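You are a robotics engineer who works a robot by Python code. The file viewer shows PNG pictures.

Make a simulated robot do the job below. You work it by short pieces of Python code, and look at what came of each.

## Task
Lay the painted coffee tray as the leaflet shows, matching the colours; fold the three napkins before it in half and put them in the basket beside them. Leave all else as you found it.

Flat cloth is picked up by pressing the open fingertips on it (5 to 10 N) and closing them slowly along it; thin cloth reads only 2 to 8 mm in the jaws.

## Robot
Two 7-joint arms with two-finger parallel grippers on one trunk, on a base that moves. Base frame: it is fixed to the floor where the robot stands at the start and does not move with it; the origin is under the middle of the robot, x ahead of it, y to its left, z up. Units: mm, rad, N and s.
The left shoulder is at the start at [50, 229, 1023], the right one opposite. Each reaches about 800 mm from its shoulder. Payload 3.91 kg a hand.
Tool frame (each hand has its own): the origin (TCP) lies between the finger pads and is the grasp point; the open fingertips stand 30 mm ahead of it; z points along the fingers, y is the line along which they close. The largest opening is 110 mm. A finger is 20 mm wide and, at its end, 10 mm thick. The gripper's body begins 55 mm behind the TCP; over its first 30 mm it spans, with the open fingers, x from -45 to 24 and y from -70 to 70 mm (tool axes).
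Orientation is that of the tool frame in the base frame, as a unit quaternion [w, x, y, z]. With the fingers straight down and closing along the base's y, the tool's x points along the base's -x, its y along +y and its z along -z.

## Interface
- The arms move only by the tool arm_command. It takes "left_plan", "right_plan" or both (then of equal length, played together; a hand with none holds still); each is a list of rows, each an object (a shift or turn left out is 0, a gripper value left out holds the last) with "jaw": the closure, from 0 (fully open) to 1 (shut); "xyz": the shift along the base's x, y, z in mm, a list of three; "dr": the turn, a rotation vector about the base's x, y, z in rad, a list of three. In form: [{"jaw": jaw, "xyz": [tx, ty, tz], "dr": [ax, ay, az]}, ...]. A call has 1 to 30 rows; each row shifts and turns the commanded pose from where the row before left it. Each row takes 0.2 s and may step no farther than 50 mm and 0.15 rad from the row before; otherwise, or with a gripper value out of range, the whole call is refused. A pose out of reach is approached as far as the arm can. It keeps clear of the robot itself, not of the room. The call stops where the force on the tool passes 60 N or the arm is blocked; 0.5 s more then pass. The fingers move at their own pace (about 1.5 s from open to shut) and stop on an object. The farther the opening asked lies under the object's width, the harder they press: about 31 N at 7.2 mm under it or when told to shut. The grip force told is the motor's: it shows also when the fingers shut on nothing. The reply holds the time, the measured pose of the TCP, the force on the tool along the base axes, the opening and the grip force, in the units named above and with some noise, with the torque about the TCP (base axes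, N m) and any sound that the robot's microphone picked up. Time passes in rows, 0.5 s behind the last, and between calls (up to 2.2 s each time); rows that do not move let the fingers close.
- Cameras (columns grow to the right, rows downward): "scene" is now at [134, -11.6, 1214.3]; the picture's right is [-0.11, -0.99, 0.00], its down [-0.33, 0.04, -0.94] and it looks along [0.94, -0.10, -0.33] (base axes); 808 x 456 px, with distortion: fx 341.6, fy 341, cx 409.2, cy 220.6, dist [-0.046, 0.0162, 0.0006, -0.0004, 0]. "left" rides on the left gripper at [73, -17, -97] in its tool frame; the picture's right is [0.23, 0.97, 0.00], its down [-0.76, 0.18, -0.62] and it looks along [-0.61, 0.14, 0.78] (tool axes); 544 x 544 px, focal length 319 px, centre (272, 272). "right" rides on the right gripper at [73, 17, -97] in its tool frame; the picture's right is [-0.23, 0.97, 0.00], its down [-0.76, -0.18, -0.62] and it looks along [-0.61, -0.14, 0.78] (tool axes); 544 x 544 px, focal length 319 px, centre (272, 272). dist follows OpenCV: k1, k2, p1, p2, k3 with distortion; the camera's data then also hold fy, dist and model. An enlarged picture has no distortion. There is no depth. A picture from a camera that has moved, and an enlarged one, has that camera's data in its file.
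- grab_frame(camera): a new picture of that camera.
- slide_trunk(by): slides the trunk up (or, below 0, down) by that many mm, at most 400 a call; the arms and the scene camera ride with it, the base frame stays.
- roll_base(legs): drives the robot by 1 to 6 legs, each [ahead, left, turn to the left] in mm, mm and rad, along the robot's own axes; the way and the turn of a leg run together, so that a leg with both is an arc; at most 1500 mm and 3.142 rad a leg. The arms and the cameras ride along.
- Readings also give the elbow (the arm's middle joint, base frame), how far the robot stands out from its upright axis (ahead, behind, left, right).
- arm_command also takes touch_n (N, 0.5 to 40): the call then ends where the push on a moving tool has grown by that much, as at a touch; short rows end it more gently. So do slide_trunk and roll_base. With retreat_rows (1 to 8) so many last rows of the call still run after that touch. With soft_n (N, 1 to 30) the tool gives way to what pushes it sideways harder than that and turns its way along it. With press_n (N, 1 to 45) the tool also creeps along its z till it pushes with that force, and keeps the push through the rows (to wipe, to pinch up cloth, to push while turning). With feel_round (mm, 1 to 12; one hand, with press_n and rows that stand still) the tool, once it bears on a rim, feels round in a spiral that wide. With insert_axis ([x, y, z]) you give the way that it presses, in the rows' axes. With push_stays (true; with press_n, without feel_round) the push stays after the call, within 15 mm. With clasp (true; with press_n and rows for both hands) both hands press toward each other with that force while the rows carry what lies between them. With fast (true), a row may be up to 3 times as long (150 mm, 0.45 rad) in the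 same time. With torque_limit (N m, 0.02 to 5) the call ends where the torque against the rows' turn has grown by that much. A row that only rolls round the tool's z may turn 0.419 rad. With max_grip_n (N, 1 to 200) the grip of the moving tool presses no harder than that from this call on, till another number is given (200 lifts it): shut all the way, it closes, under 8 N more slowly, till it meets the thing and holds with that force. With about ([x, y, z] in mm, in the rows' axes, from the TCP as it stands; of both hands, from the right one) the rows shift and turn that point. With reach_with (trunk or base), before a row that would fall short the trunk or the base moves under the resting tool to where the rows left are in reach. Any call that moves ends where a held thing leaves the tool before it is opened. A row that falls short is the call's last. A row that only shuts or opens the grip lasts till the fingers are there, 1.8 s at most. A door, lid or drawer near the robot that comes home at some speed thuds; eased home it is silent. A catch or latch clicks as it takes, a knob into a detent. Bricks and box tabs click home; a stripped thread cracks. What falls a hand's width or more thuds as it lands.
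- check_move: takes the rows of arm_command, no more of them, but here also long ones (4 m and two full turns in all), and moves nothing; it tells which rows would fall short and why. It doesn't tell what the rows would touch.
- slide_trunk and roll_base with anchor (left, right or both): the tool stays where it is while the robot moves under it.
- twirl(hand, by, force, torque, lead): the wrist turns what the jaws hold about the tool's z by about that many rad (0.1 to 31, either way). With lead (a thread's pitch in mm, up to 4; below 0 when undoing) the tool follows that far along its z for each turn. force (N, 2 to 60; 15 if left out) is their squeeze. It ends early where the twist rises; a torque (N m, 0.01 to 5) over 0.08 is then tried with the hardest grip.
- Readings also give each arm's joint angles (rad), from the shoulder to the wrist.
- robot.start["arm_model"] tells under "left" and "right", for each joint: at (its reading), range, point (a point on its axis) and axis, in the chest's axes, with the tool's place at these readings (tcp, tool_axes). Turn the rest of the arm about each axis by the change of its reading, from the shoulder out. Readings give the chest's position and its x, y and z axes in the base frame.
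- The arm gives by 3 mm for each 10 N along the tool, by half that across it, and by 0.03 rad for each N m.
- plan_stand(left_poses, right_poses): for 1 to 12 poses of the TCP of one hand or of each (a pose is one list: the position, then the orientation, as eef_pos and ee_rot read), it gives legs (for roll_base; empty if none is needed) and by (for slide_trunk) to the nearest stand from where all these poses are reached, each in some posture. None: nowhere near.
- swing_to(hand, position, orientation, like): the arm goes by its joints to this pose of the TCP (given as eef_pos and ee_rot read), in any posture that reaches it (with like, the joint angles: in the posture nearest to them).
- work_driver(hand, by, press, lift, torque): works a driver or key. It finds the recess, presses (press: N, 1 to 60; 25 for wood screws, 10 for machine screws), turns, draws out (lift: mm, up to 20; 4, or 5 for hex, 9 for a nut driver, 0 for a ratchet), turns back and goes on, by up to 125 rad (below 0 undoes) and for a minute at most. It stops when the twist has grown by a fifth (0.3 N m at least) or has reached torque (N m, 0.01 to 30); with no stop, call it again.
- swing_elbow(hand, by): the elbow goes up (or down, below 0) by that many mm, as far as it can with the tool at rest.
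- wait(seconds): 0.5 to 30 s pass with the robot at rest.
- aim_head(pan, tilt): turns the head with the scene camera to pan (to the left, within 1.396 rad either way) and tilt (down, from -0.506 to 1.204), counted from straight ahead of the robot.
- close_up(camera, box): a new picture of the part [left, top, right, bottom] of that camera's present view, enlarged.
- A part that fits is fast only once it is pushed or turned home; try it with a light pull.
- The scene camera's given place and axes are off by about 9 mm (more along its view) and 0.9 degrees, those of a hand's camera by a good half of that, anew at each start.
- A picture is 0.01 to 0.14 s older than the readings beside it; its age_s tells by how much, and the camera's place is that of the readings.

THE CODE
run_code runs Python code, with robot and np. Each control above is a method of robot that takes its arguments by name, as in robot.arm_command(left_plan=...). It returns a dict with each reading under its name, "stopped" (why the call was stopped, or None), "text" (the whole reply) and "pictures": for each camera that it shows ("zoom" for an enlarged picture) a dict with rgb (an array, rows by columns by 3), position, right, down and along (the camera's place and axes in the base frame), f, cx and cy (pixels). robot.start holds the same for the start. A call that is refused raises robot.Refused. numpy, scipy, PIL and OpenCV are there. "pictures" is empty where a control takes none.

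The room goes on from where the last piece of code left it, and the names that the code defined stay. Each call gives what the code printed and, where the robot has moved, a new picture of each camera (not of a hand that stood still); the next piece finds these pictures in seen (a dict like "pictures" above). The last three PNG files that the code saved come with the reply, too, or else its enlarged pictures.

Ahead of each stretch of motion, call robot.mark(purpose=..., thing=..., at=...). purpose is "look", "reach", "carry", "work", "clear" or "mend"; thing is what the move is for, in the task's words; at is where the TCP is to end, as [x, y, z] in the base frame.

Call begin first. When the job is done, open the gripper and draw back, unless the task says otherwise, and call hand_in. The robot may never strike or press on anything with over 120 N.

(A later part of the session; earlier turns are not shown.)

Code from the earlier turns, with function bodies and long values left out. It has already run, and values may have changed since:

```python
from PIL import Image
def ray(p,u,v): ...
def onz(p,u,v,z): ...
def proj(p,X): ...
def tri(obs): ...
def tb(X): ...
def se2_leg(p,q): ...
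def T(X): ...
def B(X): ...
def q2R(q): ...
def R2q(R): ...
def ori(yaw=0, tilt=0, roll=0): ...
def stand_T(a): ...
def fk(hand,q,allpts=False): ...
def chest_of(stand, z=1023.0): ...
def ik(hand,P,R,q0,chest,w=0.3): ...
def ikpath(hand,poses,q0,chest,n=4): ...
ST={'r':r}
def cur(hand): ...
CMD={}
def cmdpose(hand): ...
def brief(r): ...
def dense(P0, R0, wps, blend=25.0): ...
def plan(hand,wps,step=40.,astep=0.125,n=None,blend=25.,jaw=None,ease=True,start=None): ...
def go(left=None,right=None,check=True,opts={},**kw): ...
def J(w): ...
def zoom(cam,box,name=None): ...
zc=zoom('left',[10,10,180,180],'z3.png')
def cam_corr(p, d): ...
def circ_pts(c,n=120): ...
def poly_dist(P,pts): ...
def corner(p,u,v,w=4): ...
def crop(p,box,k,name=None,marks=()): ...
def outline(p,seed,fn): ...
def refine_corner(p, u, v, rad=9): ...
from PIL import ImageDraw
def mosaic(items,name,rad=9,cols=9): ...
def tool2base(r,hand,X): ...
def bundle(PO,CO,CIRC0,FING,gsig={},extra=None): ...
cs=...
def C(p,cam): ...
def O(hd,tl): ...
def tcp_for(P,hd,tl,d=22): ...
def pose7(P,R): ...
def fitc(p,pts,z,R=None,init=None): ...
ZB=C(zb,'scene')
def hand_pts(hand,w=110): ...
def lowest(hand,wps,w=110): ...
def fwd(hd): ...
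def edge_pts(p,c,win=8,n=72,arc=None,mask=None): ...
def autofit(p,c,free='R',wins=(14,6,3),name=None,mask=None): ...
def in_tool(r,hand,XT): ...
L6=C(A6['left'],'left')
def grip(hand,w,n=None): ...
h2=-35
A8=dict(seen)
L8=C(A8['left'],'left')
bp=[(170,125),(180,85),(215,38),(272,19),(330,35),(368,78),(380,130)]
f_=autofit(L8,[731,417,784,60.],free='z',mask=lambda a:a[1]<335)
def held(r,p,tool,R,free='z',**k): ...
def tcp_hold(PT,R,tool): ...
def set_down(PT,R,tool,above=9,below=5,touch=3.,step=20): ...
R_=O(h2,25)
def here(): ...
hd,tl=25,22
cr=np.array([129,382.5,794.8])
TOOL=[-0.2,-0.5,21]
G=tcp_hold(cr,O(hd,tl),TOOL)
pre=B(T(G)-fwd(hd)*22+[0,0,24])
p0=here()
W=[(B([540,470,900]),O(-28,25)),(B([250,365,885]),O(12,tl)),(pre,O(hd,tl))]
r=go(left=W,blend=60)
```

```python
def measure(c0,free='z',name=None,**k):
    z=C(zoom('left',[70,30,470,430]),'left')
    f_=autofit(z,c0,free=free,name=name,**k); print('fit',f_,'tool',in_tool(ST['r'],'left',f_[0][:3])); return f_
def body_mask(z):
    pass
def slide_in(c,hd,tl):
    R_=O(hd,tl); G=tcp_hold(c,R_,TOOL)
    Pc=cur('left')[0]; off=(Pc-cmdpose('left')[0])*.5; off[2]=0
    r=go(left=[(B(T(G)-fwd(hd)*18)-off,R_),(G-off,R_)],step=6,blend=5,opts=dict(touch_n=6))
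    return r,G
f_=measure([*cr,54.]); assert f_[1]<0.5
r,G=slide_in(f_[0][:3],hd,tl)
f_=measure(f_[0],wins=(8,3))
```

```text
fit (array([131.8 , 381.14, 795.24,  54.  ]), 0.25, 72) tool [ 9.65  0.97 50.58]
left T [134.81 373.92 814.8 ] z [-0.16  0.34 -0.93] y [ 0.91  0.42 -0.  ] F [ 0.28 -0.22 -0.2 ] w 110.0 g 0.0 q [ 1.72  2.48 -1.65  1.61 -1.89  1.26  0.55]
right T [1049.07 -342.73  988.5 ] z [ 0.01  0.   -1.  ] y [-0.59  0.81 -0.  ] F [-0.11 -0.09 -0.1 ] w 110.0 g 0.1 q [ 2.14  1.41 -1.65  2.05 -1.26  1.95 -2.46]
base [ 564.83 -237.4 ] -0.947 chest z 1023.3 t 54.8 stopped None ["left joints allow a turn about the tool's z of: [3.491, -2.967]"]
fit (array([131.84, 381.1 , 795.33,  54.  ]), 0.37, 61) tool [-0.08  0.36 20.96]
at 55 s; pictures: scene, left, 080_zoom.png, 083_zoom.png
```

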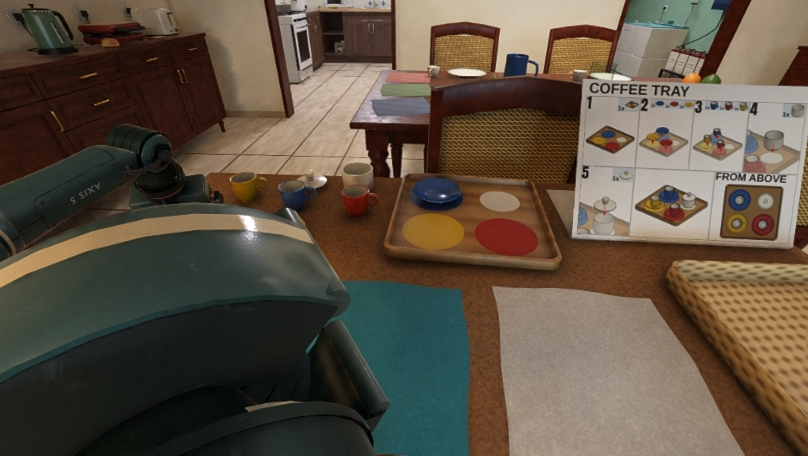

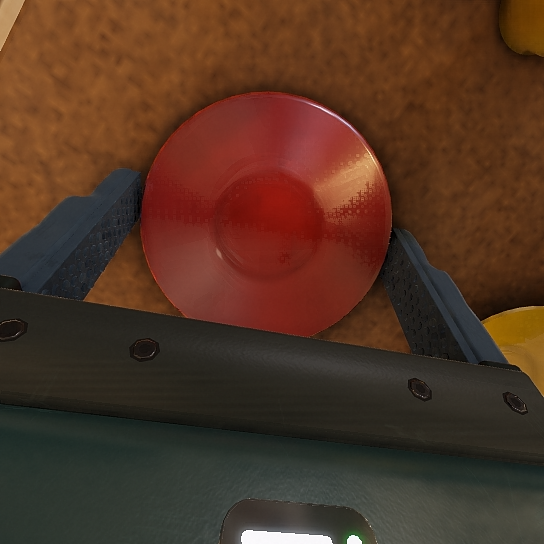

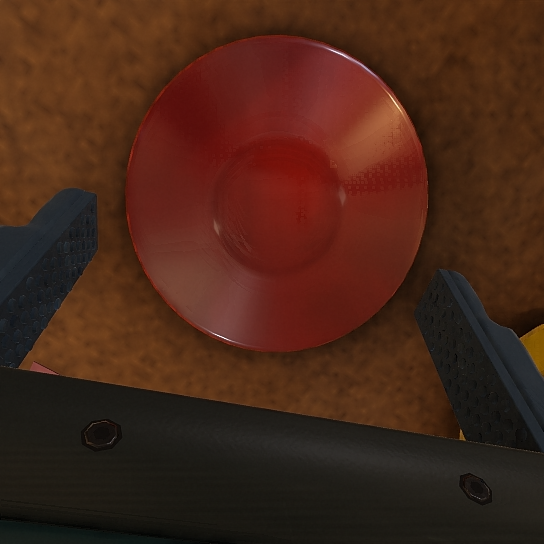

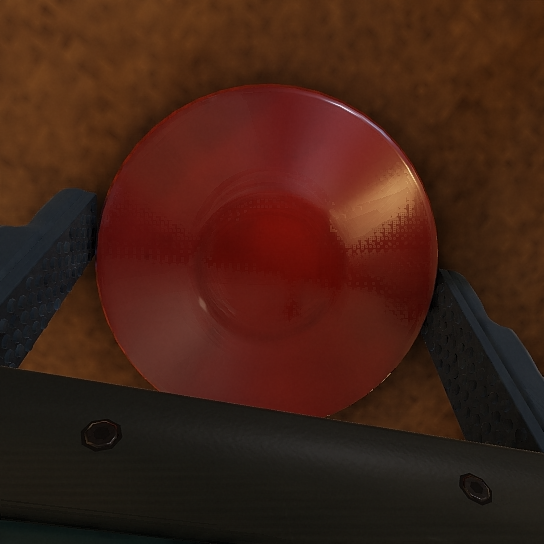

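```python
r=grip('left',0,14); assert r['left_grip_width']>98
h2=-35; spot=np.array([730,417,801.])
Gp=tcp_hold(spot,O(h2,tl),TOOL); hov=B(T(Gp)-fwd(h2)*45+[0,0,42])
robot.mark(purpose='carry',thing='red saucer',at=[float(v) for v in Gp])
W=[(B(T(G)+[5,-3,62]),O(hd,tl)),(B([430,365,882]),O(-5,tl)),(hov,O(h2,tl))]
r=go(left=W,step=34,blend=40)
A9=dict(r['pictures']);L9=C(A9['left'],'left')
f_=autofit(L9,[730,417,784,60.],free='z',mask=lambda a:a[1]<122,name='z1.png');print(f_); rspot=f_[0]
hh=held(r,L9,[0,0,21],54.,wins=(6,3),mask=lambda a:a[1]<310);print(hh)
```

```text
left T [134.91 373.91 815.  ] z [-0.16  0.34 -0.93] y [ 0.91  0.42 -0.  ] F [ 0.28 -0.22 -0.1 ] w 107.2 g 11.6 q [ 1.72  2.48 -1.65  1.61 -1.88  1.26  0.54]
right T [1049.07 -342.73  988.5 ] z [ 0.01  0.   -1.  ] y [-0.59  0.81 -0.  ] F [-0.11 -0.09  0.  ] w 110.0 g 0.1 q [ 2.14  1.41 -1.65  2.05 -1.26  1.95 -2.46]
base [ 564.83 -237.4 ] -0.947 chest z 1023.3 t 55.5 stopped None ['left_mean force: [0.39, -0.25, -0.09]', 'right_mean force: [-0.05, -0.1, -0.08]', "left joints allow a turn about the tool's z of: [3.491, -2.967]"]
left T [699.99 373.56 862.5 ] z [ 0.21  0.3  -0.93] y [ 0.82 -0.58 -0.  ] F [ 0.1  -0.01 -0.7 ] w 107.2 g 11.7 q [ 1.54  1.35 -1.48  1.89 -1.85  1.39  0.89]
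right T [1049.27 -342.65  988.4 ] z [ 0.01  0.   -1.  ] y [-0.59  0.81 -0.  ] F [-0.2   0.02  0.  ] w 110.0 g 0.0 q [ 2.14  1.41 -1.65  2.04 -1.26  1.96 -2.46]
base [ 564.83 -237.4 ] -0.947 chest z 1022.8 t 59.9 stopped None ["left joints allow a turn about the tool's z of: [3.84, -2.094]"]
Traceback (most recent call last):
  File "code34", line 7, in <module>
    A9=dict(r['pictures']);L9=C(A9['left'],'left')
                                ~~^^^^^^^^
KeyError: 'left'
at 60 s; pictures: scene, left
```

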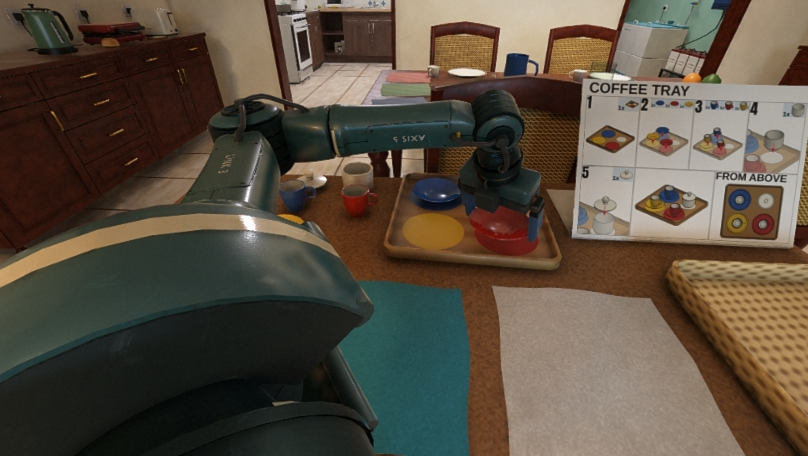

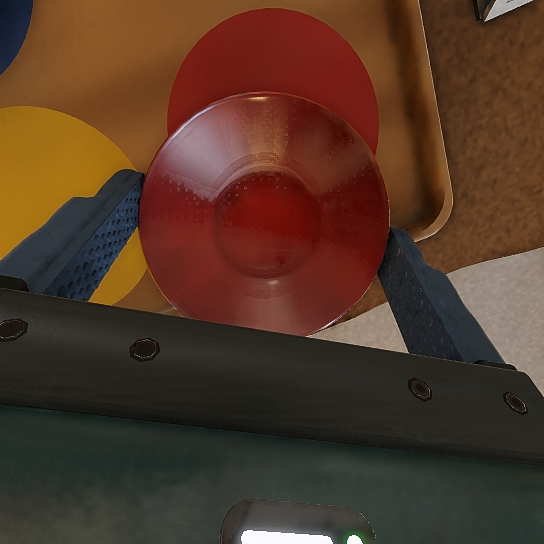

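```python
def snap(cam='left'): return C(robot.grab_frame(camera=cam)['pictures'][cam],cam)
L9=C(seen['left'],'left')
f_=autofit(L9,[730,417,784,60.],free='z',mask=lambda a:a[1]<115,name='z1.png');print(f_); rspot=f_[0]
hh=held(r,L9,[0,0,21],54.,wins=(6,3),mask=lambda a:a[1]<310);print(hh)
assert f_[1]<0.5 and np.linalg.norm(rspot[:2]-[730,417])<7
r=set_down([rspot[0],rspot[1],801.5],O(h2,tl),hh[0])
```

```text
(array([728.47, 418.55, 783.4 ,  60.  ]), 0.06, 32)
(array([-1.33, -0.85, 21.64]), (array([703.15, 379.63, 841.91,  54.  ]), 0.33, 53))
left T [725.33 411.85 830.8 ] z [ 0.21  0.3  -0.93] y [ 0.82 -0.58 -0.  ] F [-0.12 -0.19 -0.8 ] w 107.2 g 11.6 q [ 1.53  1.25 -1.57  1.69 -1.86  1.27  0.82]
right T [1049.17 -342.64  988.6 ] z [ 0.01  0.   -1.  ] y [-0.59  0.81 -0.  ] F [-0.1   0.01 -0.1 ] w 110.0 g 0.0 q [ 2.14  1.41 -1.65  2.04 -1.26  1.96 -2.46]
base [ 564.83 -237.4 ] -0.947 chest z 1022.8 t 61.2 stopped None ["left joints allow a turn about the tool's z of: [3.84, -2.094]"]
left T [725.07 412.28 821.5 ] z [ 0.21  0.31 -0.93] y [ 0.82 -0.57 -0.  ] F [ 0.19 -0.12  0.4 ] w 107.2 g 12.2 q [ 1.51  1.24 -1.58  1.68 -1.88  1.24  0.82]
right T [1049.06 -342.83  988.5 ] z [ 0.01  0.   -1.  ] y [-0.59  0.81 -0.  ] F [-0.1   0.01  0.1 ] w 110.0 g 0.1 q [ 2.14  1.41 -1.65  2.04 -1.26  1.96 -2.46]
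base [ 564.83 -237.4 ] -0.947 chest z 1022.8 t 62.9 stopped stopped in row 6 (left hand): the force on the tool changed by as much as was asked; the commanded pose now lies on the row's line, as far along as the tool got ["left joints allow a turn about the tool's z of: [3.84, -2.094]", "stopped in row 6 (left hand): the force on the tool changed by as much as was asked; the commanded pose now lies on the row's line, as far along as the tool got"]
at 63 s; pictures: scene, left, z1.png
```

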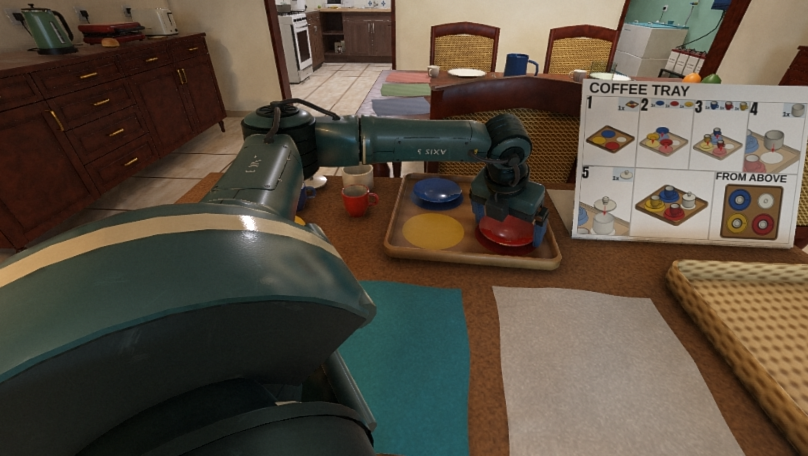

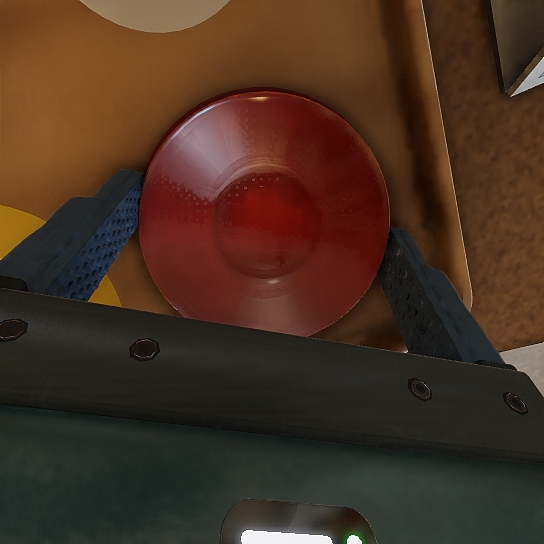

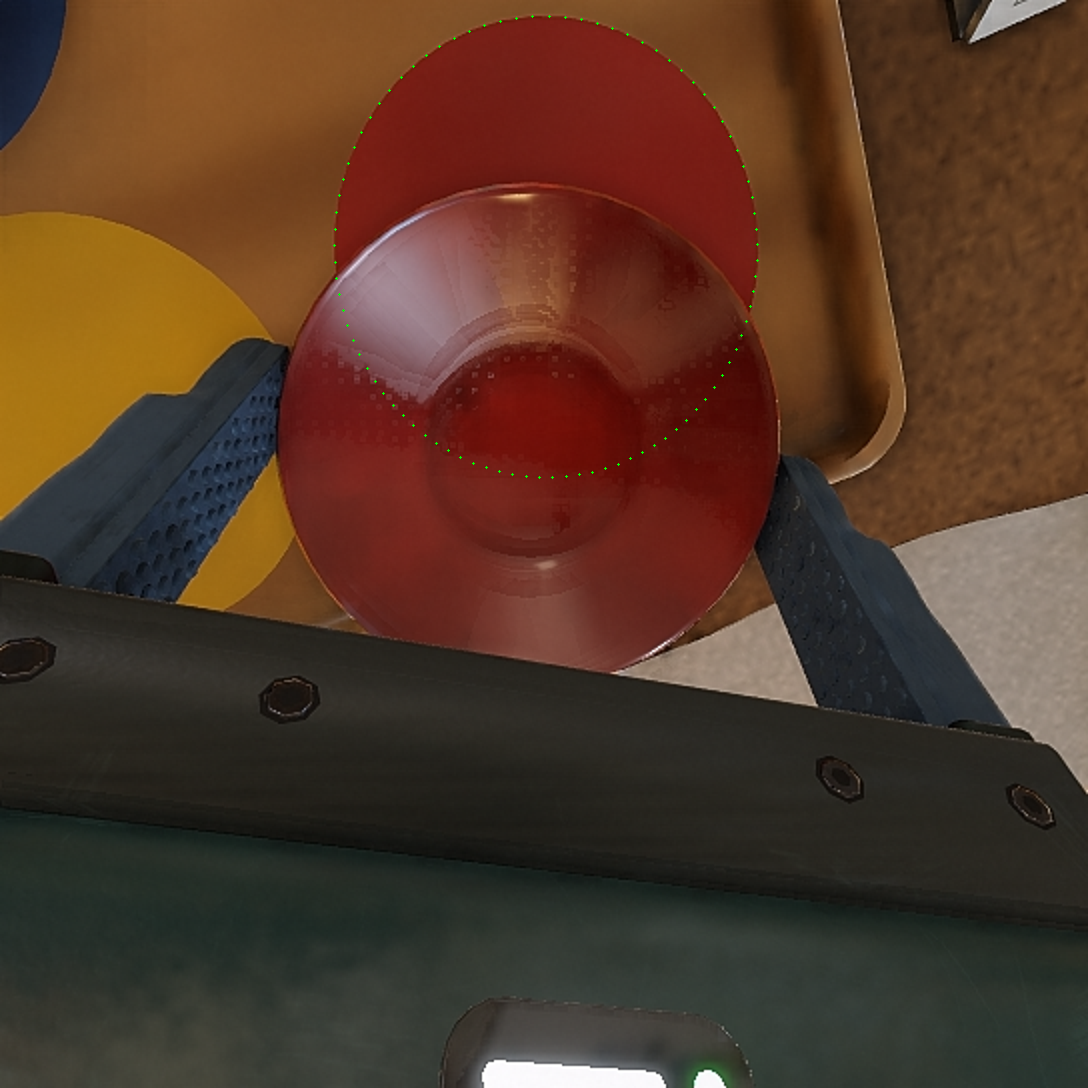

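```python
robot.mark(purpose='clear',thing='red saucer',at=[float(v) for v in B(here()+[0,0,24]-fwd(h2)*10)])
r=grip('left',110)
p0=here()
go(left=[(B(p0-fwd(h2)*10+[0,0,24]),O(h2,tl))],step=12)
hd,tl=12,24
cy_=np.array([291,388,795.])
G=tcp_hold(cy_,O(hd,tl),TOOL); pre=B(T(G)-fwd(hd)*22+[0,0,24])
robot.mark(purpose='reach',thing='yellow saucer',at=[float(v) for v in G])
W=[(B([670,385,885]),O(-30,22)),(B([370,355,875]),O(5,tl)),(pre,O(hd,tl))]
r=go(left=W,blend=50)
f_=measure([*cy_,54.])
```

```text
left T [725.17 412.27 821.5 ] z [ 0.21  0.31 -0.93] y [ 0.82 -0.57 -0.  ] F [ 0.18 -0.22  0.3 ] w 110.0 g 0.0 q [ 1.51  1.24 -1.58  1.68 -1.88  1.24  0.82]
right T [1049.16 -342.84  988.5 ] z [ 0.01  0.   -1.  ] y [-0.59  0.81 -0.  ] F [-0.09  0.11 -0.1 ] w 110.0 g 0.1 q [ 2.14  1.41 -1.65  2.04 -1.26  1.96 -2.46]
base [ 564.83 -237.4 ] -0.947 chest z 1022.8 t 63.5 stopped None ['left_mean force: [0.22, -0.15, 0.29]', 'right_mean force: [-0.09, -0.02, 0.02]', "left joints allow a turn about the tool's z of: [3.84, -2.094]"]
left T [718.73 404.56 846.  ] z [ 0.21  0.31 -0.93] y [ 0.82 -0.57 -0.  ] F [ 0.18 -0.22  0.  ] w 110.0 g 0.0 q [ 1.55  1.27 -1.55  1.73 -1.86  1.31  0.83]
right T [1049.07 -342.73  988.5 ] z [ 0.01  0.   -1.  ] y [-0.59  0.81 -0.  ] F [-0.1   0.01  0.  ] w 110.0 g 0.1 q [ 2.14  1.41 -1.65  2.04 -1.26  1.96 -2.46]
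base [ 564.83 -237.4 ] -0.947 chest z 1022.8 t 64.7 stopped None ["left joints allow a turn about the tool's z of: [3.84, -2.094]"]
left T [296.8  358.53 838.2 ] z [-0.08  0.39 -0.92] y [0.98 0.21 0.01] F [-0.21 -0.08  0.1 ] w 110.0 g 0.1 q [ 1.66  2.43 -1.62  2.08 -1.93  1.32  0.84]
right T [1049.17 -342.74  988.4 ] z [ 0.01  0.   -1.  ] y [-0.59  0.81 -0.  ] F [-0.12 -0.19 -0.1 ] w 110.0 g 0.1 q [ 2.14  1.41 -1.65  2.05 -1.26  1.95 -2.46]
base [ 564.83 -237.4 ] -0.947 chest z 1023.5 t 67.7 stopped None ["left joints allow a turn about the tool's z of: [4.014, -2.618]"]
fit (array([292.95, 387.13, 794.85,  54.  ]), 0.24, 72) tool [ 8.93  1.92 51.27]
at 68 s; pictures: scene, left, 098_zoom.png
```

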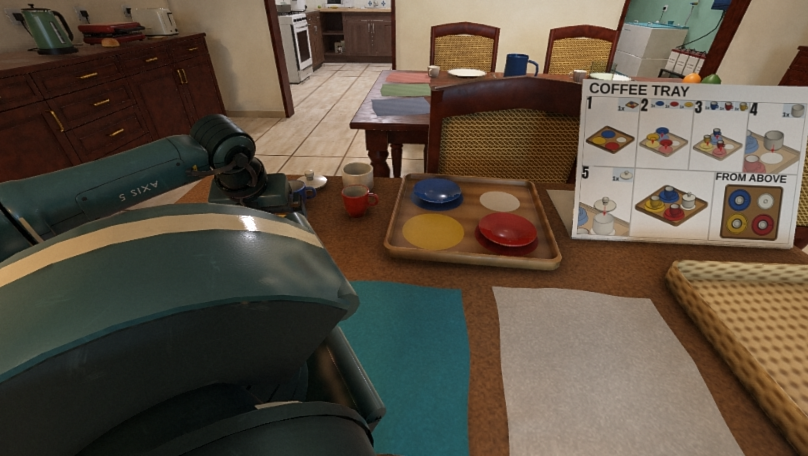

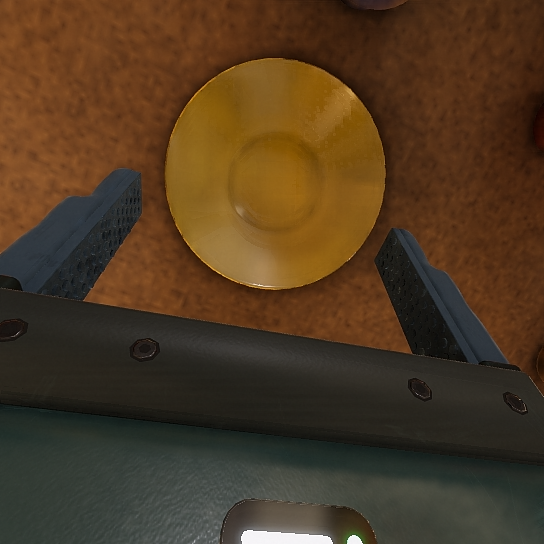

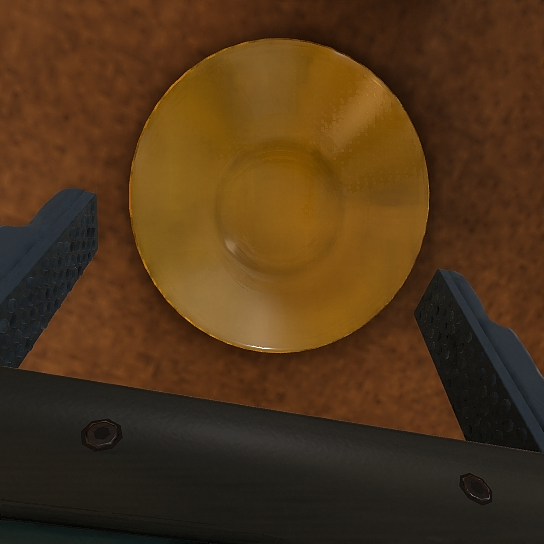

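```python
r,G=slide_in(f_[0][:3],hd,tl)
assert r['stopped'] is None
f2=measure(f_[0],wins=(8,3)); t_=in_tool(r,'left',f2[0][:3]); assert abs(t_[0])<5 and abs(t_[2]-21)<3
r=grip('left',0,14); assert r['left_grip_width']>98
h2=-30; spot=np.array([588.5,426,801.])
Gp=tcp_hold(spot,O(h2,tl),TOOL); hov=B(T(Gp)-fwd(h2)*45+[0,0,42])
robot.mark(purpose='carry',thing='yellow saucer',at=[float(v) for v in Gp])
W=[(B(T(G)+[5,-6,55]),O(hd,tl)),(hov,O(h2,tl))]
r=go(left=W,step=32,blend=35)
L9=snap()
f_=autofit(L9,[*spot[:2],784,60.],free='z',mask=lambda a:a[1]<115,name='z1.png');print(f_); yspot=f_[0]
hh=held(r,L9,[0,0,21],54.,wins=(6,3),mask=lambda a:a[1]<310);print(hh)
```

```text
left T [295.11 378.73 814.  ] z [-0.08  0.39 -0.92] y [0.98 0.21 0.  ] F [ 0.29 -0.12 -0.2 ] w 110.0 g 0.0 q [ 1.66  2.37 -1.71  2.   -1.97  1.24  0.84]
right T [1049.07 -342.73  988.5 ] z [ 0.01  0.   -1.  ] y [-0.59  0.81 -0.  ] F [-0.11 -0.09  0.1 ] w 110.0 g 0.1 q [ 2.14  1.41 -1.65  2.05 -1.26  1.95 -2.46]
base [ 564.83 -237.4 ] -0.947 chest z 1023.4 t 70.0 stopped None ["left joints allow a turn about the tool's z of: [4.014, -2.618]"]
fit (array([292.78, 387.36, 794.95,  54.  ]), 0.26, 61) tool [ 0.51 -0.54 21.03]
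left T [295.21 378.72 814.  ] z [-0.08  0.4  -0.91] y [0.98 0.21 0.  ] F [-0.22 -0.28  0.1 ] w 105.2 g 12.5 q [ 1.66  2.37 -1.71  2.   -1.97  1.24  0.84]
right T [1049.17 -342.74  988.5 ] z [ 0.01  0.   -1.  ] y [-0.59  0.81 -0.  ] F [-0.12 -0.29  0.1 ] w 110.0 g 0.0 q [ 2.14  1.41 -1.65  2.05 -1.26  1.95 -2.46]
base [ 564.83 -237.4 ] -0.947 chest z 1023.4 t 70.8 stopped None ['left_mean force: [0.14, -0.05, 0.0]', 'right_mean force: [-0.13, -0.25, 0.06]', "left joints allow a turn about the tool's z of: [4.014, -2.618]"]
left T [561.7  379.22 861.8 ] z [ 0.21  0.35 -0.91] y [ 0.86 -0.5   0.  ] F [-0.21 -0.08 -0.7 ] w 105.2 g 11.6 q [ 1.63  1.8  -1.58  2.09 -1.83  1.3   0.74]
right T [1049.07 -342.73  988.5 ] z [ 0.01  0.   -1.  ] y [-0.59  0.81 -0.  ] F [-0.29  0.12 -0.1 ] w 110.0 g 0.0 q [ 2.14  1.41 -1.65  2.05 -1.26  1.95 -2.46]
base [ 564.83 -237.4 ] -0.947 chest z 1023.3 t 73.7 stopped None ["left joints allow a turn about the tool's z of: [3.665, -2.269]"]
(array([588.83, 425.25, 784.17,  60.  ]), 0.2, 31)
(array([-0.32, -0.82, 20.96]), (array([565.19, 386.72, 842.52,  54.  ]), 0.47, 53))
at 74 s; pictures: scene, left, z1.png
```

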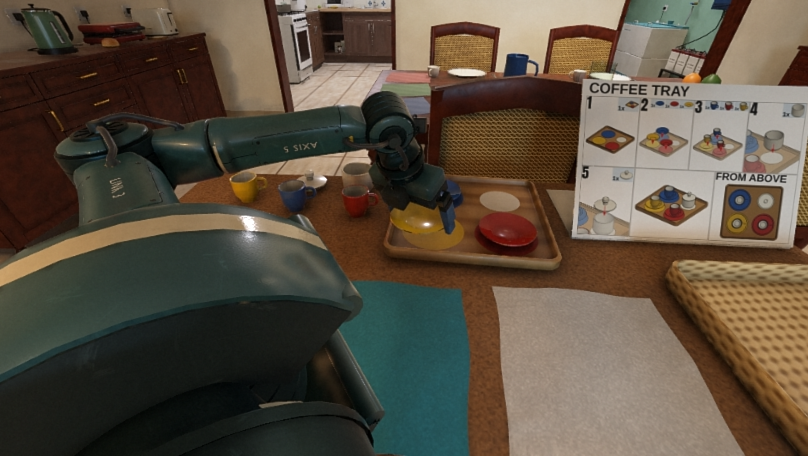

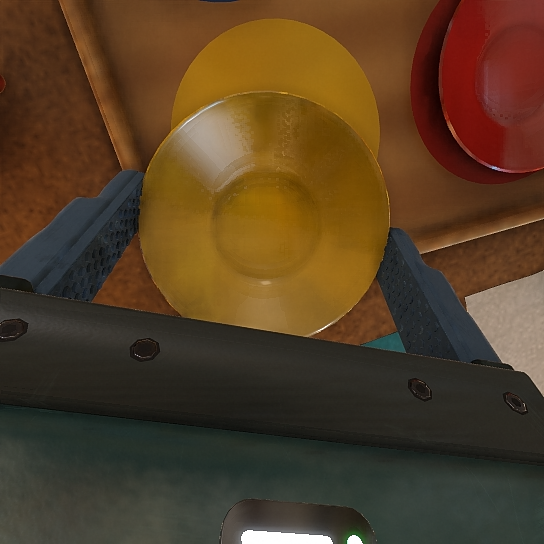

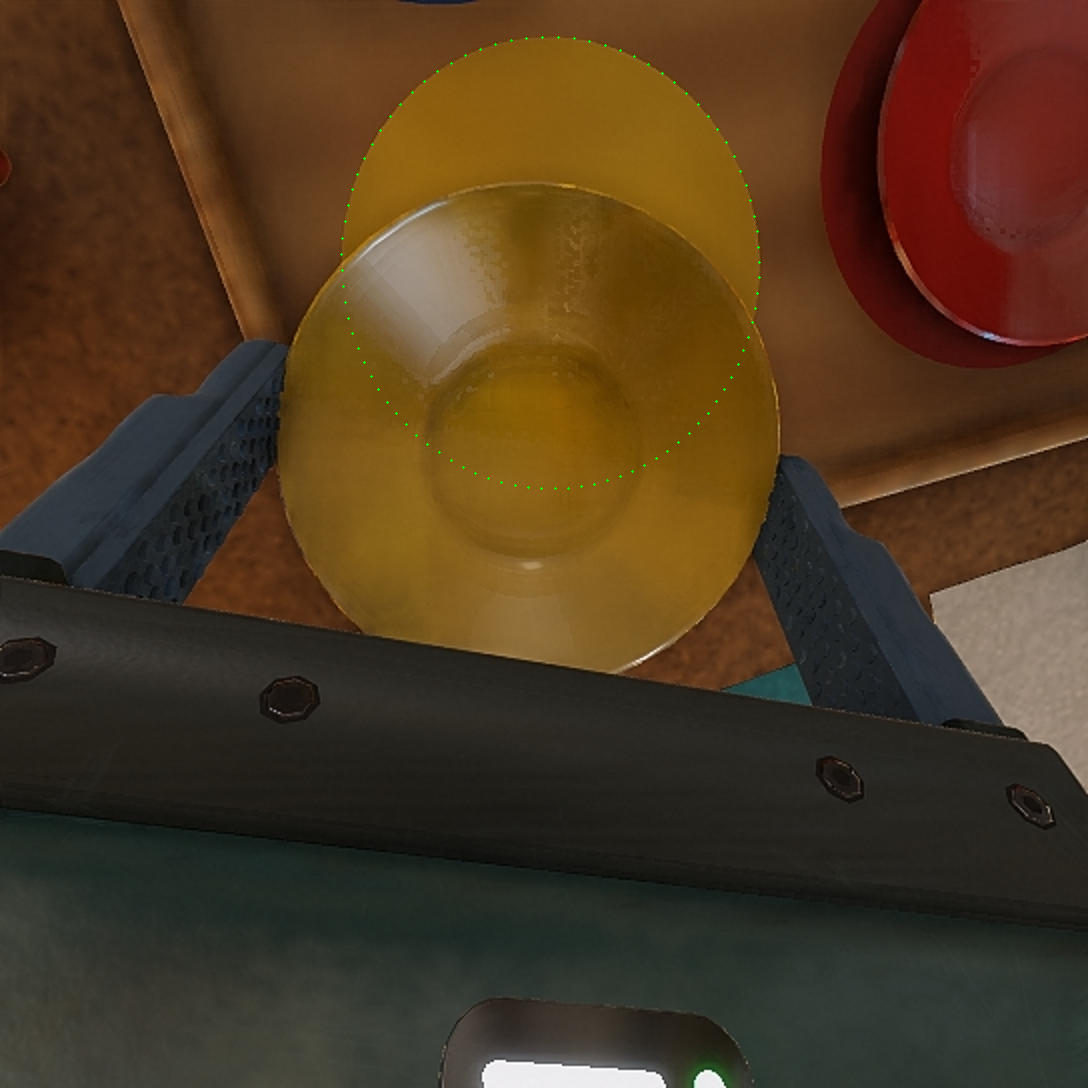

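```python
r=set_down([yspot[0],yspot[1],801.5],O(h2,tl),hh[0])
def handle_dir(p,uv,c,z):
    X=T(onz(p,*uv,z)); d=X[:2]-np.array(c[:2]); return round(float(np.degrees(np.arctan2(d[1],d[0]))),1), round(float(np.linalg.norm(d)),1)
ZC=C(zc,'left')
for z in (820,823,826):
    print(z,'blue',handle_dir(ZB,(398,163),cs['bc'],z),'red',handle_dir(ZB,(684,187),[427.8,491.1],z),'yellow',handle_dir(ZB,(170,127),cs['yc'],z), 'red(hand)',handle_dir(L6,(478,38),[427,486.5],z+2))
```

```text
left T [584.94 417.59 829.  ] z [ 0.21  0.35 -0.91] y [ 0.87 -0.5   0.  ] F [-0.12 -0.19 -0.8 ] w 105.0 g 11.9 q [ 1.57  1.67 -1.63  1.92 -1.87  1.18  0.73]
right T [1049.07 -342.73  988.5 ] z [ 0.01  0.   -1.  ] y [-0.59  0.81 -0.  ] F [-0.21 -0.08 -0.2 ] w 110.0 g 0.1 q [ 2.14  1.41 -1.65  2.05 -1.26  1.95 -2.46]
base [ 564.83 -237.4 ] -0.947 chest z 1023.3 t 75.2 stopped None ["left joints allow a turn about the tool's z of: [3.665, -2.269]"]
left T [585.23 417.47 821.1 ] z [ 0.21  0.35 -0.91] y [ 0.87 -0.5   0.  ] F [-0.51 -0.06  0.4 ] w 105.0 g 12.1 q [ 1.55  1.67 -1.64  1.92 -1.88  1.16  0.74]
right T [1049.06 -342.83  988.5 ] z [ 0.01  0.   -1.  ] y [-0.59  0.81 -0.  ] F [-0.2   0.02 -0.2 ] w 110.0 g 0.0 q [ 2.14  1.41 -1.65  2.05 -1.26  1.95 -2.46]
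base [ 564.83 -237.4 ] -0.947 chest z 1023.2 t 76.8 stopped stopped in row 6 (left hand): the force on the tool changed by as much as was asked; the commanded pose now lies on the row's line, as far along as the tool got ["left joints allow a turn about the tool's z of: [3.665, -2.269]", "stopped in row 6 (left hand): the force on the tool changed by as much as was asked; the commanded pose now lies on the row's line, as far along as the tool got"]
820 blue (4.6, 43.8) red (-4.3, 42.6) yellow (8.4, 45.6) red(hand) (2.1, 38.2)
823 blue (-3.4, 45.7) red (-12.1, 44.4) yellow (0.1, 48.0) red(hand) (-1.2, 37.1)
826 blue (-10.6, 48.4) red (-19.1, 46.8) yellow (-7.1, 51.4) red(hand) (-4.7, 36.1)
at 77 s; pictures: scene, left
```

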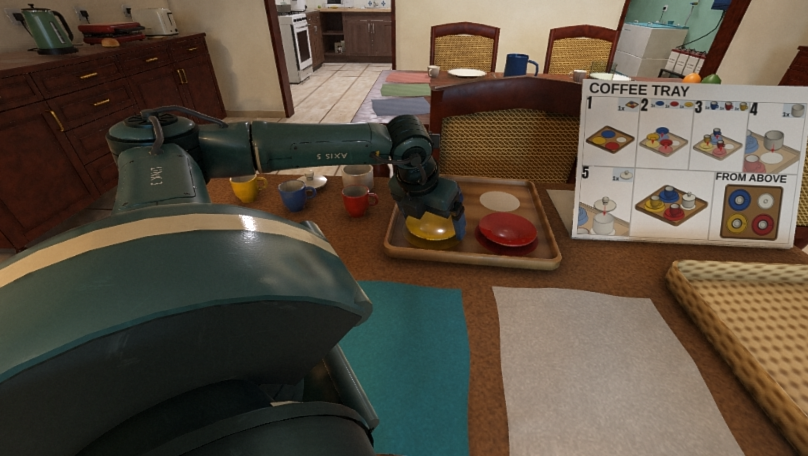

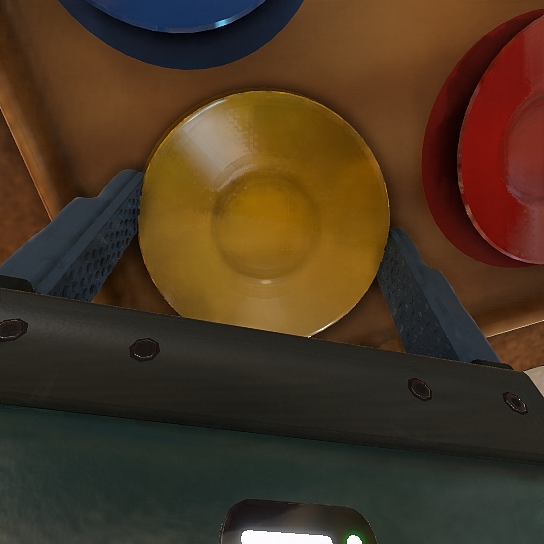

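```python
robot.mark(purpose='clear',thing='yellow saucer',at=[float(v) for v in B(here()+[0,0,24]-fwd(h2)*10)])
r=grip('left',110)
p0=here()
go(left=[(B(p0-fwd(h2)*10+[0,0,24]),O(h2,tl))],step=12)
hd,tl=-35,24
cup=np.array([289.5,498.5,817.]); CT=[0,-0.8,16]
G=tcp_hold(cup,O(hd,tl),CT); pre=G-O(hd,tl)[:,2]*52
robot.mark(purpose='reach',thing='blue cup',at=[float(v) for v in G])
W=[(B([540,395,892]),O(-30,tl)),(B([340,420,892]),O(-33,tl)),(pre,O(hd,tl))]
print(lowest('left',W))
r=go(left=W,blend=45,jaw={0.9:J(82)})
f_=measure([289.5,498.5,831,28.3],free='R',name='z1.png',wins=(10,4,3))
```

```text
left T [585.33 417.46 821.1 ] z [ 0.21  0.35 -0.91] y [ 0.87 -0.5   0.  ] F [-0.31 -0.08  0.1 ] w 110.0 g 0.0 q [ 1.55  1.67 -1.64  1.92 -1.88  1.16  0.74]
right T [1049.17 -342.74  988.5 ] z [ 0.01  0.   -1.  ] y [-0.59  0.81 -0.  ] F [-0.18  0.22 -0.2 ] w 110.0 g 0.0 q [ 2.14  1.41 -1.65  2.05 -1.26  1.95 -2.46]
base [ 564.83 -237.4 ] -0.947 chest z 1023.3 t 77.4 stopped None ['left_mean force: [-0.41, -0.07, 0.21]', 'right_mean force: [-0.21, 0.09, -0.19]', "left joints allow a turn about the tool's z of: [3.665, -2.269]"]
left T [579.79 408.37 845.6 ] z [ 0.21  0.35 -0.91] y [ 0.87 -0.5   0.  ] F [0.  0.  0.2] w 110.0 g 0.1 q [ 1.57  1.71 -1.59  1.97 -1.85  1.23  0.73]
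right T [1049.06 -342.83  988.5 ] z [ 0.01  0.   -1.  ] y [-0.59  0.81 -0.  ] F [-0.4   0.03 -0.3 ] w 110.0 g 0.0 q [ 2.14  1.41 -1.65  2.05 -1.26  1.95 -2.46]
base [ 564.83 -237.4 ] -0.947 chest z 1023.3 t 78.5 stopped None ["left joints allow a turn about the tool's z of: [3.665, -2.269]"]
[[534.0, 439.0, 814.0], [529.0, 437.0, 819.0], [524.0, 436.0, 825.0], [519.0, 434.0, 831.0], [514.0, 432.0, 837.0], [508.0, 430.0, 844.0], [494.0, 427.0, 855.0], [476.0, 428.0, 860.0], [450.0, 431.0, 861.0], [420.0, 435.0, 861.0], [389.0, 440.0, 861.0], [358.0, 444.0, 861.0], [328.0, 448.0, 861.0], [306.0, 452.0, 860.0], [289.0, 460.0, 859.0], [275.0, 471.0, 856.0], [265.0, 479.0, 854.0], [256.0, 488.0, 853.0], [238.0, 502.0, 851.0], [229.0, 510.0, 849.0], [223.0, 515.0, 848.0]]
left T [273.83 474.94 878.9 ] z [ 0.23  0.33 -0.92] y [ 0.82 -0.58  0.  ] F [-0.31 -0.08  0.1 ] w 82.2 g 0.0 q [ 1.72  2.11 -1.51  1.37 -1.51  1.36 -0.42]
right T [1049.16 -342.84  988.4 ] z [ 0.01  0.   -1.  ] y [-0.59  0.81 -0.  ] F [-0.11 -0.09  0.  ] w 110.0 g 0.0 q [ 2.14  1.41 -1.65  2.05 -1.26  1.95 -2.46]
base [ 564.83 -237.4 ] -0.947 chest z 1023.8 t 81.4 stopped None ["left joints allow a turn about the tool's z of: [2.443, -3.316]"]
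fit (array([290.18, 496.59, 831.  ,  26.61]), 0.64, 72) tool [ 5.56  0.79 54.76]
at 81 s; pictures: scene, left, z1.png
```

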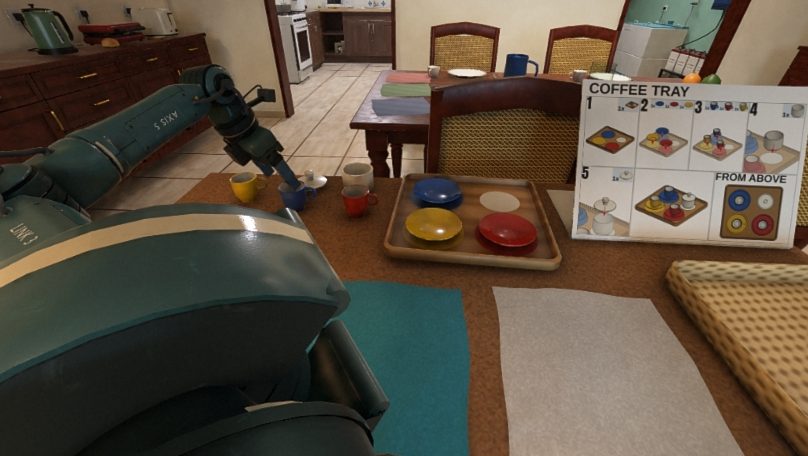

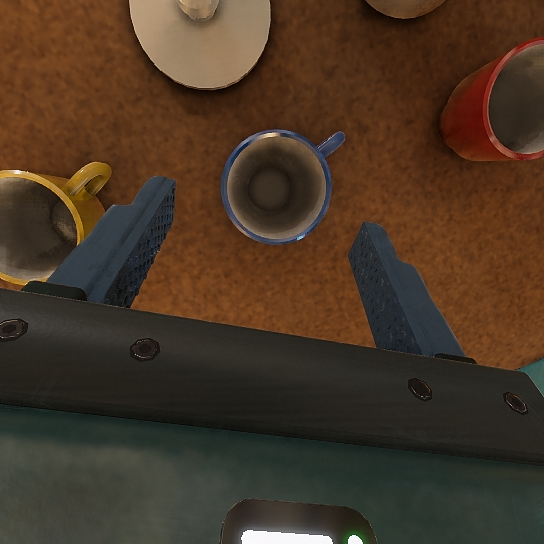

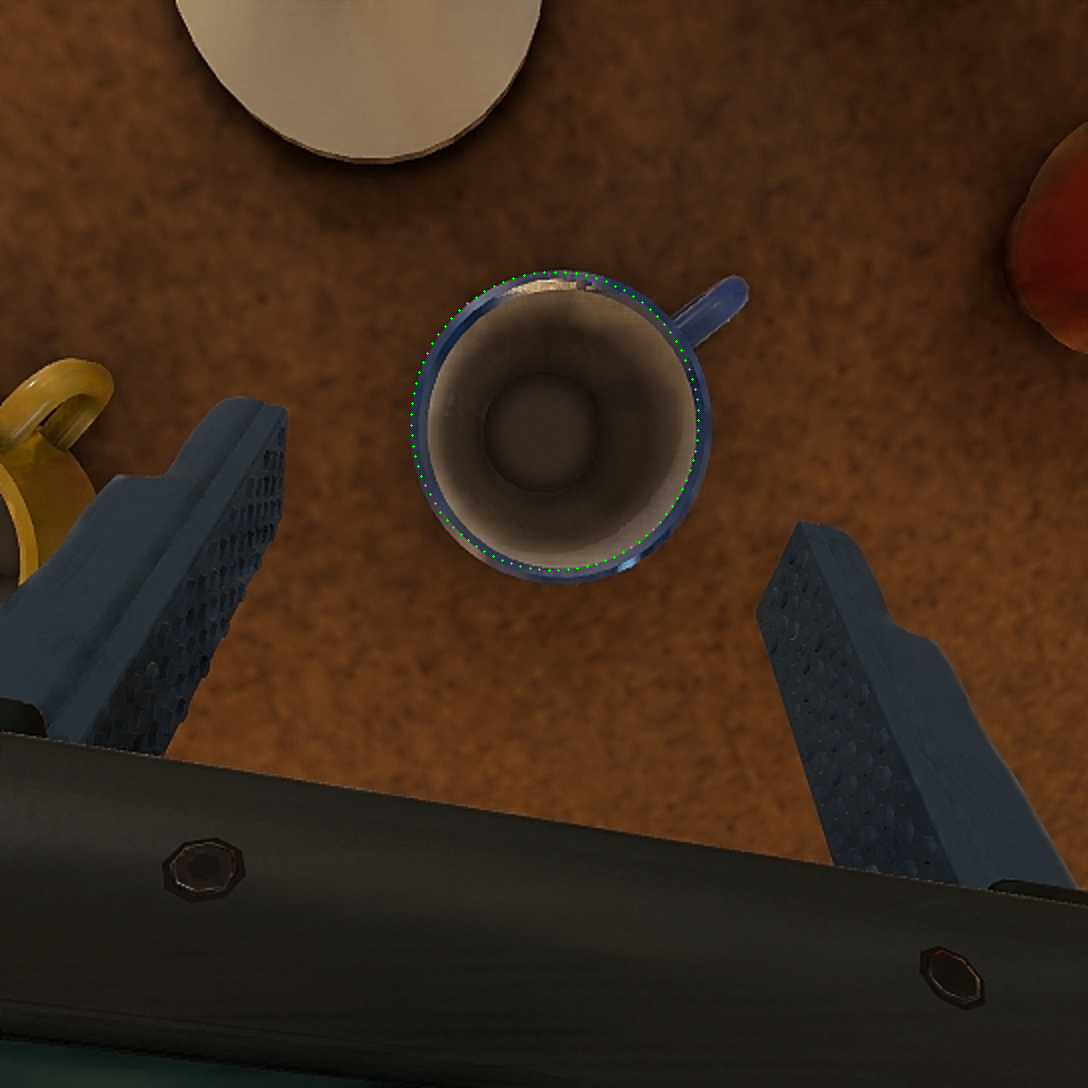

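```python
L10=C(seen['left'],'left');R10=r
c,e=fitc(L10,[(221,186),(277,129),(332.3,186),(277.5,244.5),(237,146),(317,227)],831);print(c,e)
print(autofit(L10,c,free='R',wins=(2,2)))
ci=autofit(L10,[c[0],c[1],831,25.3],free='R',wins=(2,2));print(ci)
print('handle',handle_dir(L10,(343,134),c,822), handle_dir(L10,(322,152),c,826))
print('yellow cup',fitc(L10,[(0,171),(40,175),(68,195),(82,228),(0,279),(25,285)],831), handle_dir(L10,(104,166),[166,530],820))
print('lid',fitc(L10,[(129,10),(140,50),(170,80),(210,90),(245,77),(267,42),(271,10)],789))
print('red cup',fitc(L10,[(483,110),(490,75),(515,47),(540,40),(495,145),(530,160)],831))
```

```text
[291.03 495.12 831.    28.22] 0.17
(array([290.89, 495.04, 831.  ,  28.16]), 0.23, 72)
(array([290.83, 495.01, 831.  ,  25.05]), 0.19, 72)
handle (15.5, 44.5) (15.5, 29.7)
yellow cup (array([168.85, 525.99, 831.  ,  28.31]), 0.93) (10.8, 50.3)
lid (array([292.16, 595.14, 789.  ,  38.24]), 0.51)
red cup (array([427.39, 484.  , 831.  ,  27.51]), 1.26)
at 81 s; pictures: none, as the robot has not moved
```

```python
hd=-30
cup=np.array([290.9,495.0,817.]); G=tcp_hold(cup,O(hd,tl),CT)
r=go(left=[(G-O(hd,tl)[:,2]*30,O(hd,tl)),(G,O(hd,tl))],step=16,blend=8)
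r=grip('left',0,14); assert 48<r['left_grip_width']<60
h2=hd-(15.5+3)
spot=np.array([596,555.3,829.]); Gp=tcp_hold(spot,O(h2,tl),CT); hov=B(T(Gp)-fwd(h2)*22+[0,0,36])
robot.mark(purpose='carry',thing='blue cup',at=[float(v) for v in Gp])
W=[(B(T(G)+[0,0,85]),O(hd,tl)),(B([510,515,922]),O(-43,tl)),(hov,O(h2,tl))]
r=go(left=W,step=32,blend=35)
L9=snap()
```

```text
left T [288.24 488.23 831.4 ] z [ 0.2   0.35 -0.92] y [ 0.86 -0.5  -0.  ] F [-0.03 -0.4   0.1 ] w 82.2 g 0.0 q [ 1.72  2.08 -1.67  1.38 -1.53  1.19 -0.3 ]
right T [1049.07 -342.73  988.5 ] z [ 0.01  0.   -1.  ] y [-0.59  0.81 -0.  ] F [-0.11 -0.09  0.  ] w 110.0 g 0.0 q [ 2.14  1.41 -1.65  2.05 -1.26  1.95 -2.46]
base [ 564.83 -237.4 ] -0.947 chest z 1023.8 t 82.7 stopped None ["left joints allow a turn about the tool's z of: [2.618, -3.316]"]
left T [288.25 488.33 831.5 ] z [ 0.2   0.35 -0.92] y [ 0.86 -0.5  -0.  ] F [-0.23 -0.38  0.3 ] w 55.0 g 11.9 q [ 1.75  2.08 -1.68  1.38 -1.54  1.2  -0.3 ]
right T [1049.07 -342.73  988.5 ] z [ 0.01  0.   -1.  ] y [-0.59  0.81 -0.  ] F [-0.21 -0.08  0.  ] w 110.0 g 0.1 q [ 2.14  1.41 -1.65  2.05 -1.26  1.95 -2.46]
base [ 564.83 -237.4 ] -0.947 chest z 1023.2 t 84.7 stopped None ['left_mean force: [-0.14, -0.35, 0.34]', 'right_mean force: [-0.12, -0.09, -0.01]', "left joints allow a turn about the tool's z of: [2.618, -3.316]"]
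left T [575.71 535.2  878.9 ] z [ 0.3   0.27 -0.91] y [ 0.66 -0.75 -0.  ] F [ 0.17 -0.41 -0.7 ] w 55.0 g 11.7 q [ 1.5   1.48 -1.39  1.3  -1.57  1.25 -0.09]
right T [1049.07 -342.73  988.5 ] z [ 0.01  0.   -1.  ] y [-0.59  0.81 -0.  ] F [-0.11 -0.09  0.  ] w 110.0 g 0.0 q [ 2.14  1.41 -1.65  2.04 -1.26  1.96 -2.46]
base [ 564.83 -237.4 ] -0.947 chest z 1022.8 t 88.0 stopped None ["left joints allow a turn about the tool's z of: [2.793, -2.967]"]
at 88 s; pictures: scene, left
```

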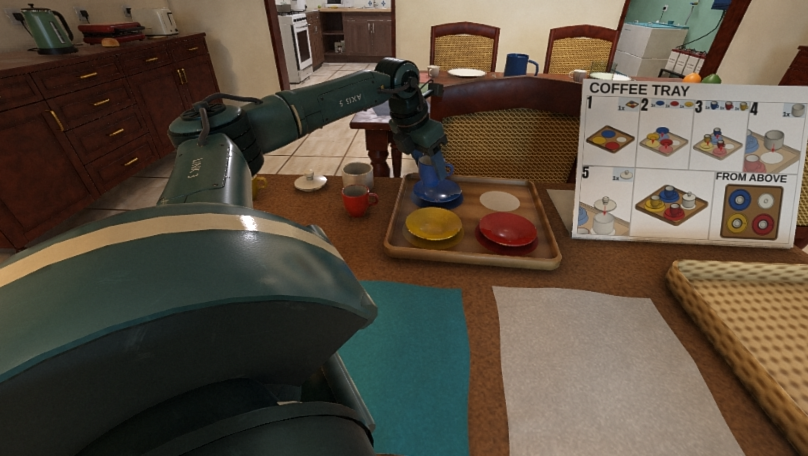

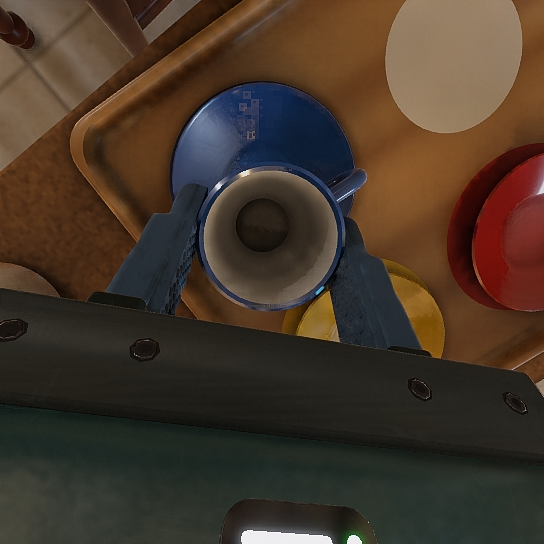

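```python
def draw(p,cs_,name):
    im=Image.fromarray(p['rgb']).resize((p['rgb'].shape[1]*2,p['rgb'].shape[0]*2),Image.BICUBIC);d=ImageDraw.Draw(im)
    for c in cs_:
        for q in proj(p,circ_pts(c,60))*2: d.ellipse([q[0]-1,q[1]-1,q[0]+1,q[1]+1],fill=(0,255,0))
    im.save(name)
def cup_in_hand(r,tl,R=25.05,up=14):
    z=C(zoom('left',[150,60,400,320]),'left')
    c0=T(tool2base(r,'left',CT)[0])+[0,0,up]
    f_=autofit(z,[*c0,R],free='z',wins=(7,3,2)); print('cup rim',f_,in_tool(r,'left',f_[0][:3]),'expected',in_tool(r,'left',c0))
    return f_[0],z
cr_,z=cup_in_hand(r,tl)
fs=autofit(z,[596,555.3,801.3,54.],free='',wins=(5,3),mask=lambda a:a[1]<250);print('saucer',fs)
fb=autofit(z,[cr_[0],cr_[1],cr_[2]-46,12.5],free='R',wins=(8,4));print('cup floor',fb)
draw(z,[cr_,fs[0],fb[0]],'z1.png')
print('handle',handle_dir(L9,(366,172),cr_,cr_[2]-9))
```

```text
cup rim (array([580.65, 540.54, 879.23,  25.05]), 0.22, 71) [ 6.74 -0.72  2.65] expected [ 5.7  -0.84  3.21]
saucer (array([596.08, 555.66, 801.3 ,  54.  ]), 0.51, 34)
cup floor (array([580.23, 541.17, 833.23,  13.7 ]), 0.19, 54)
handle (-2.4, 45.2)
at 88 s; pictures: z1.png
```

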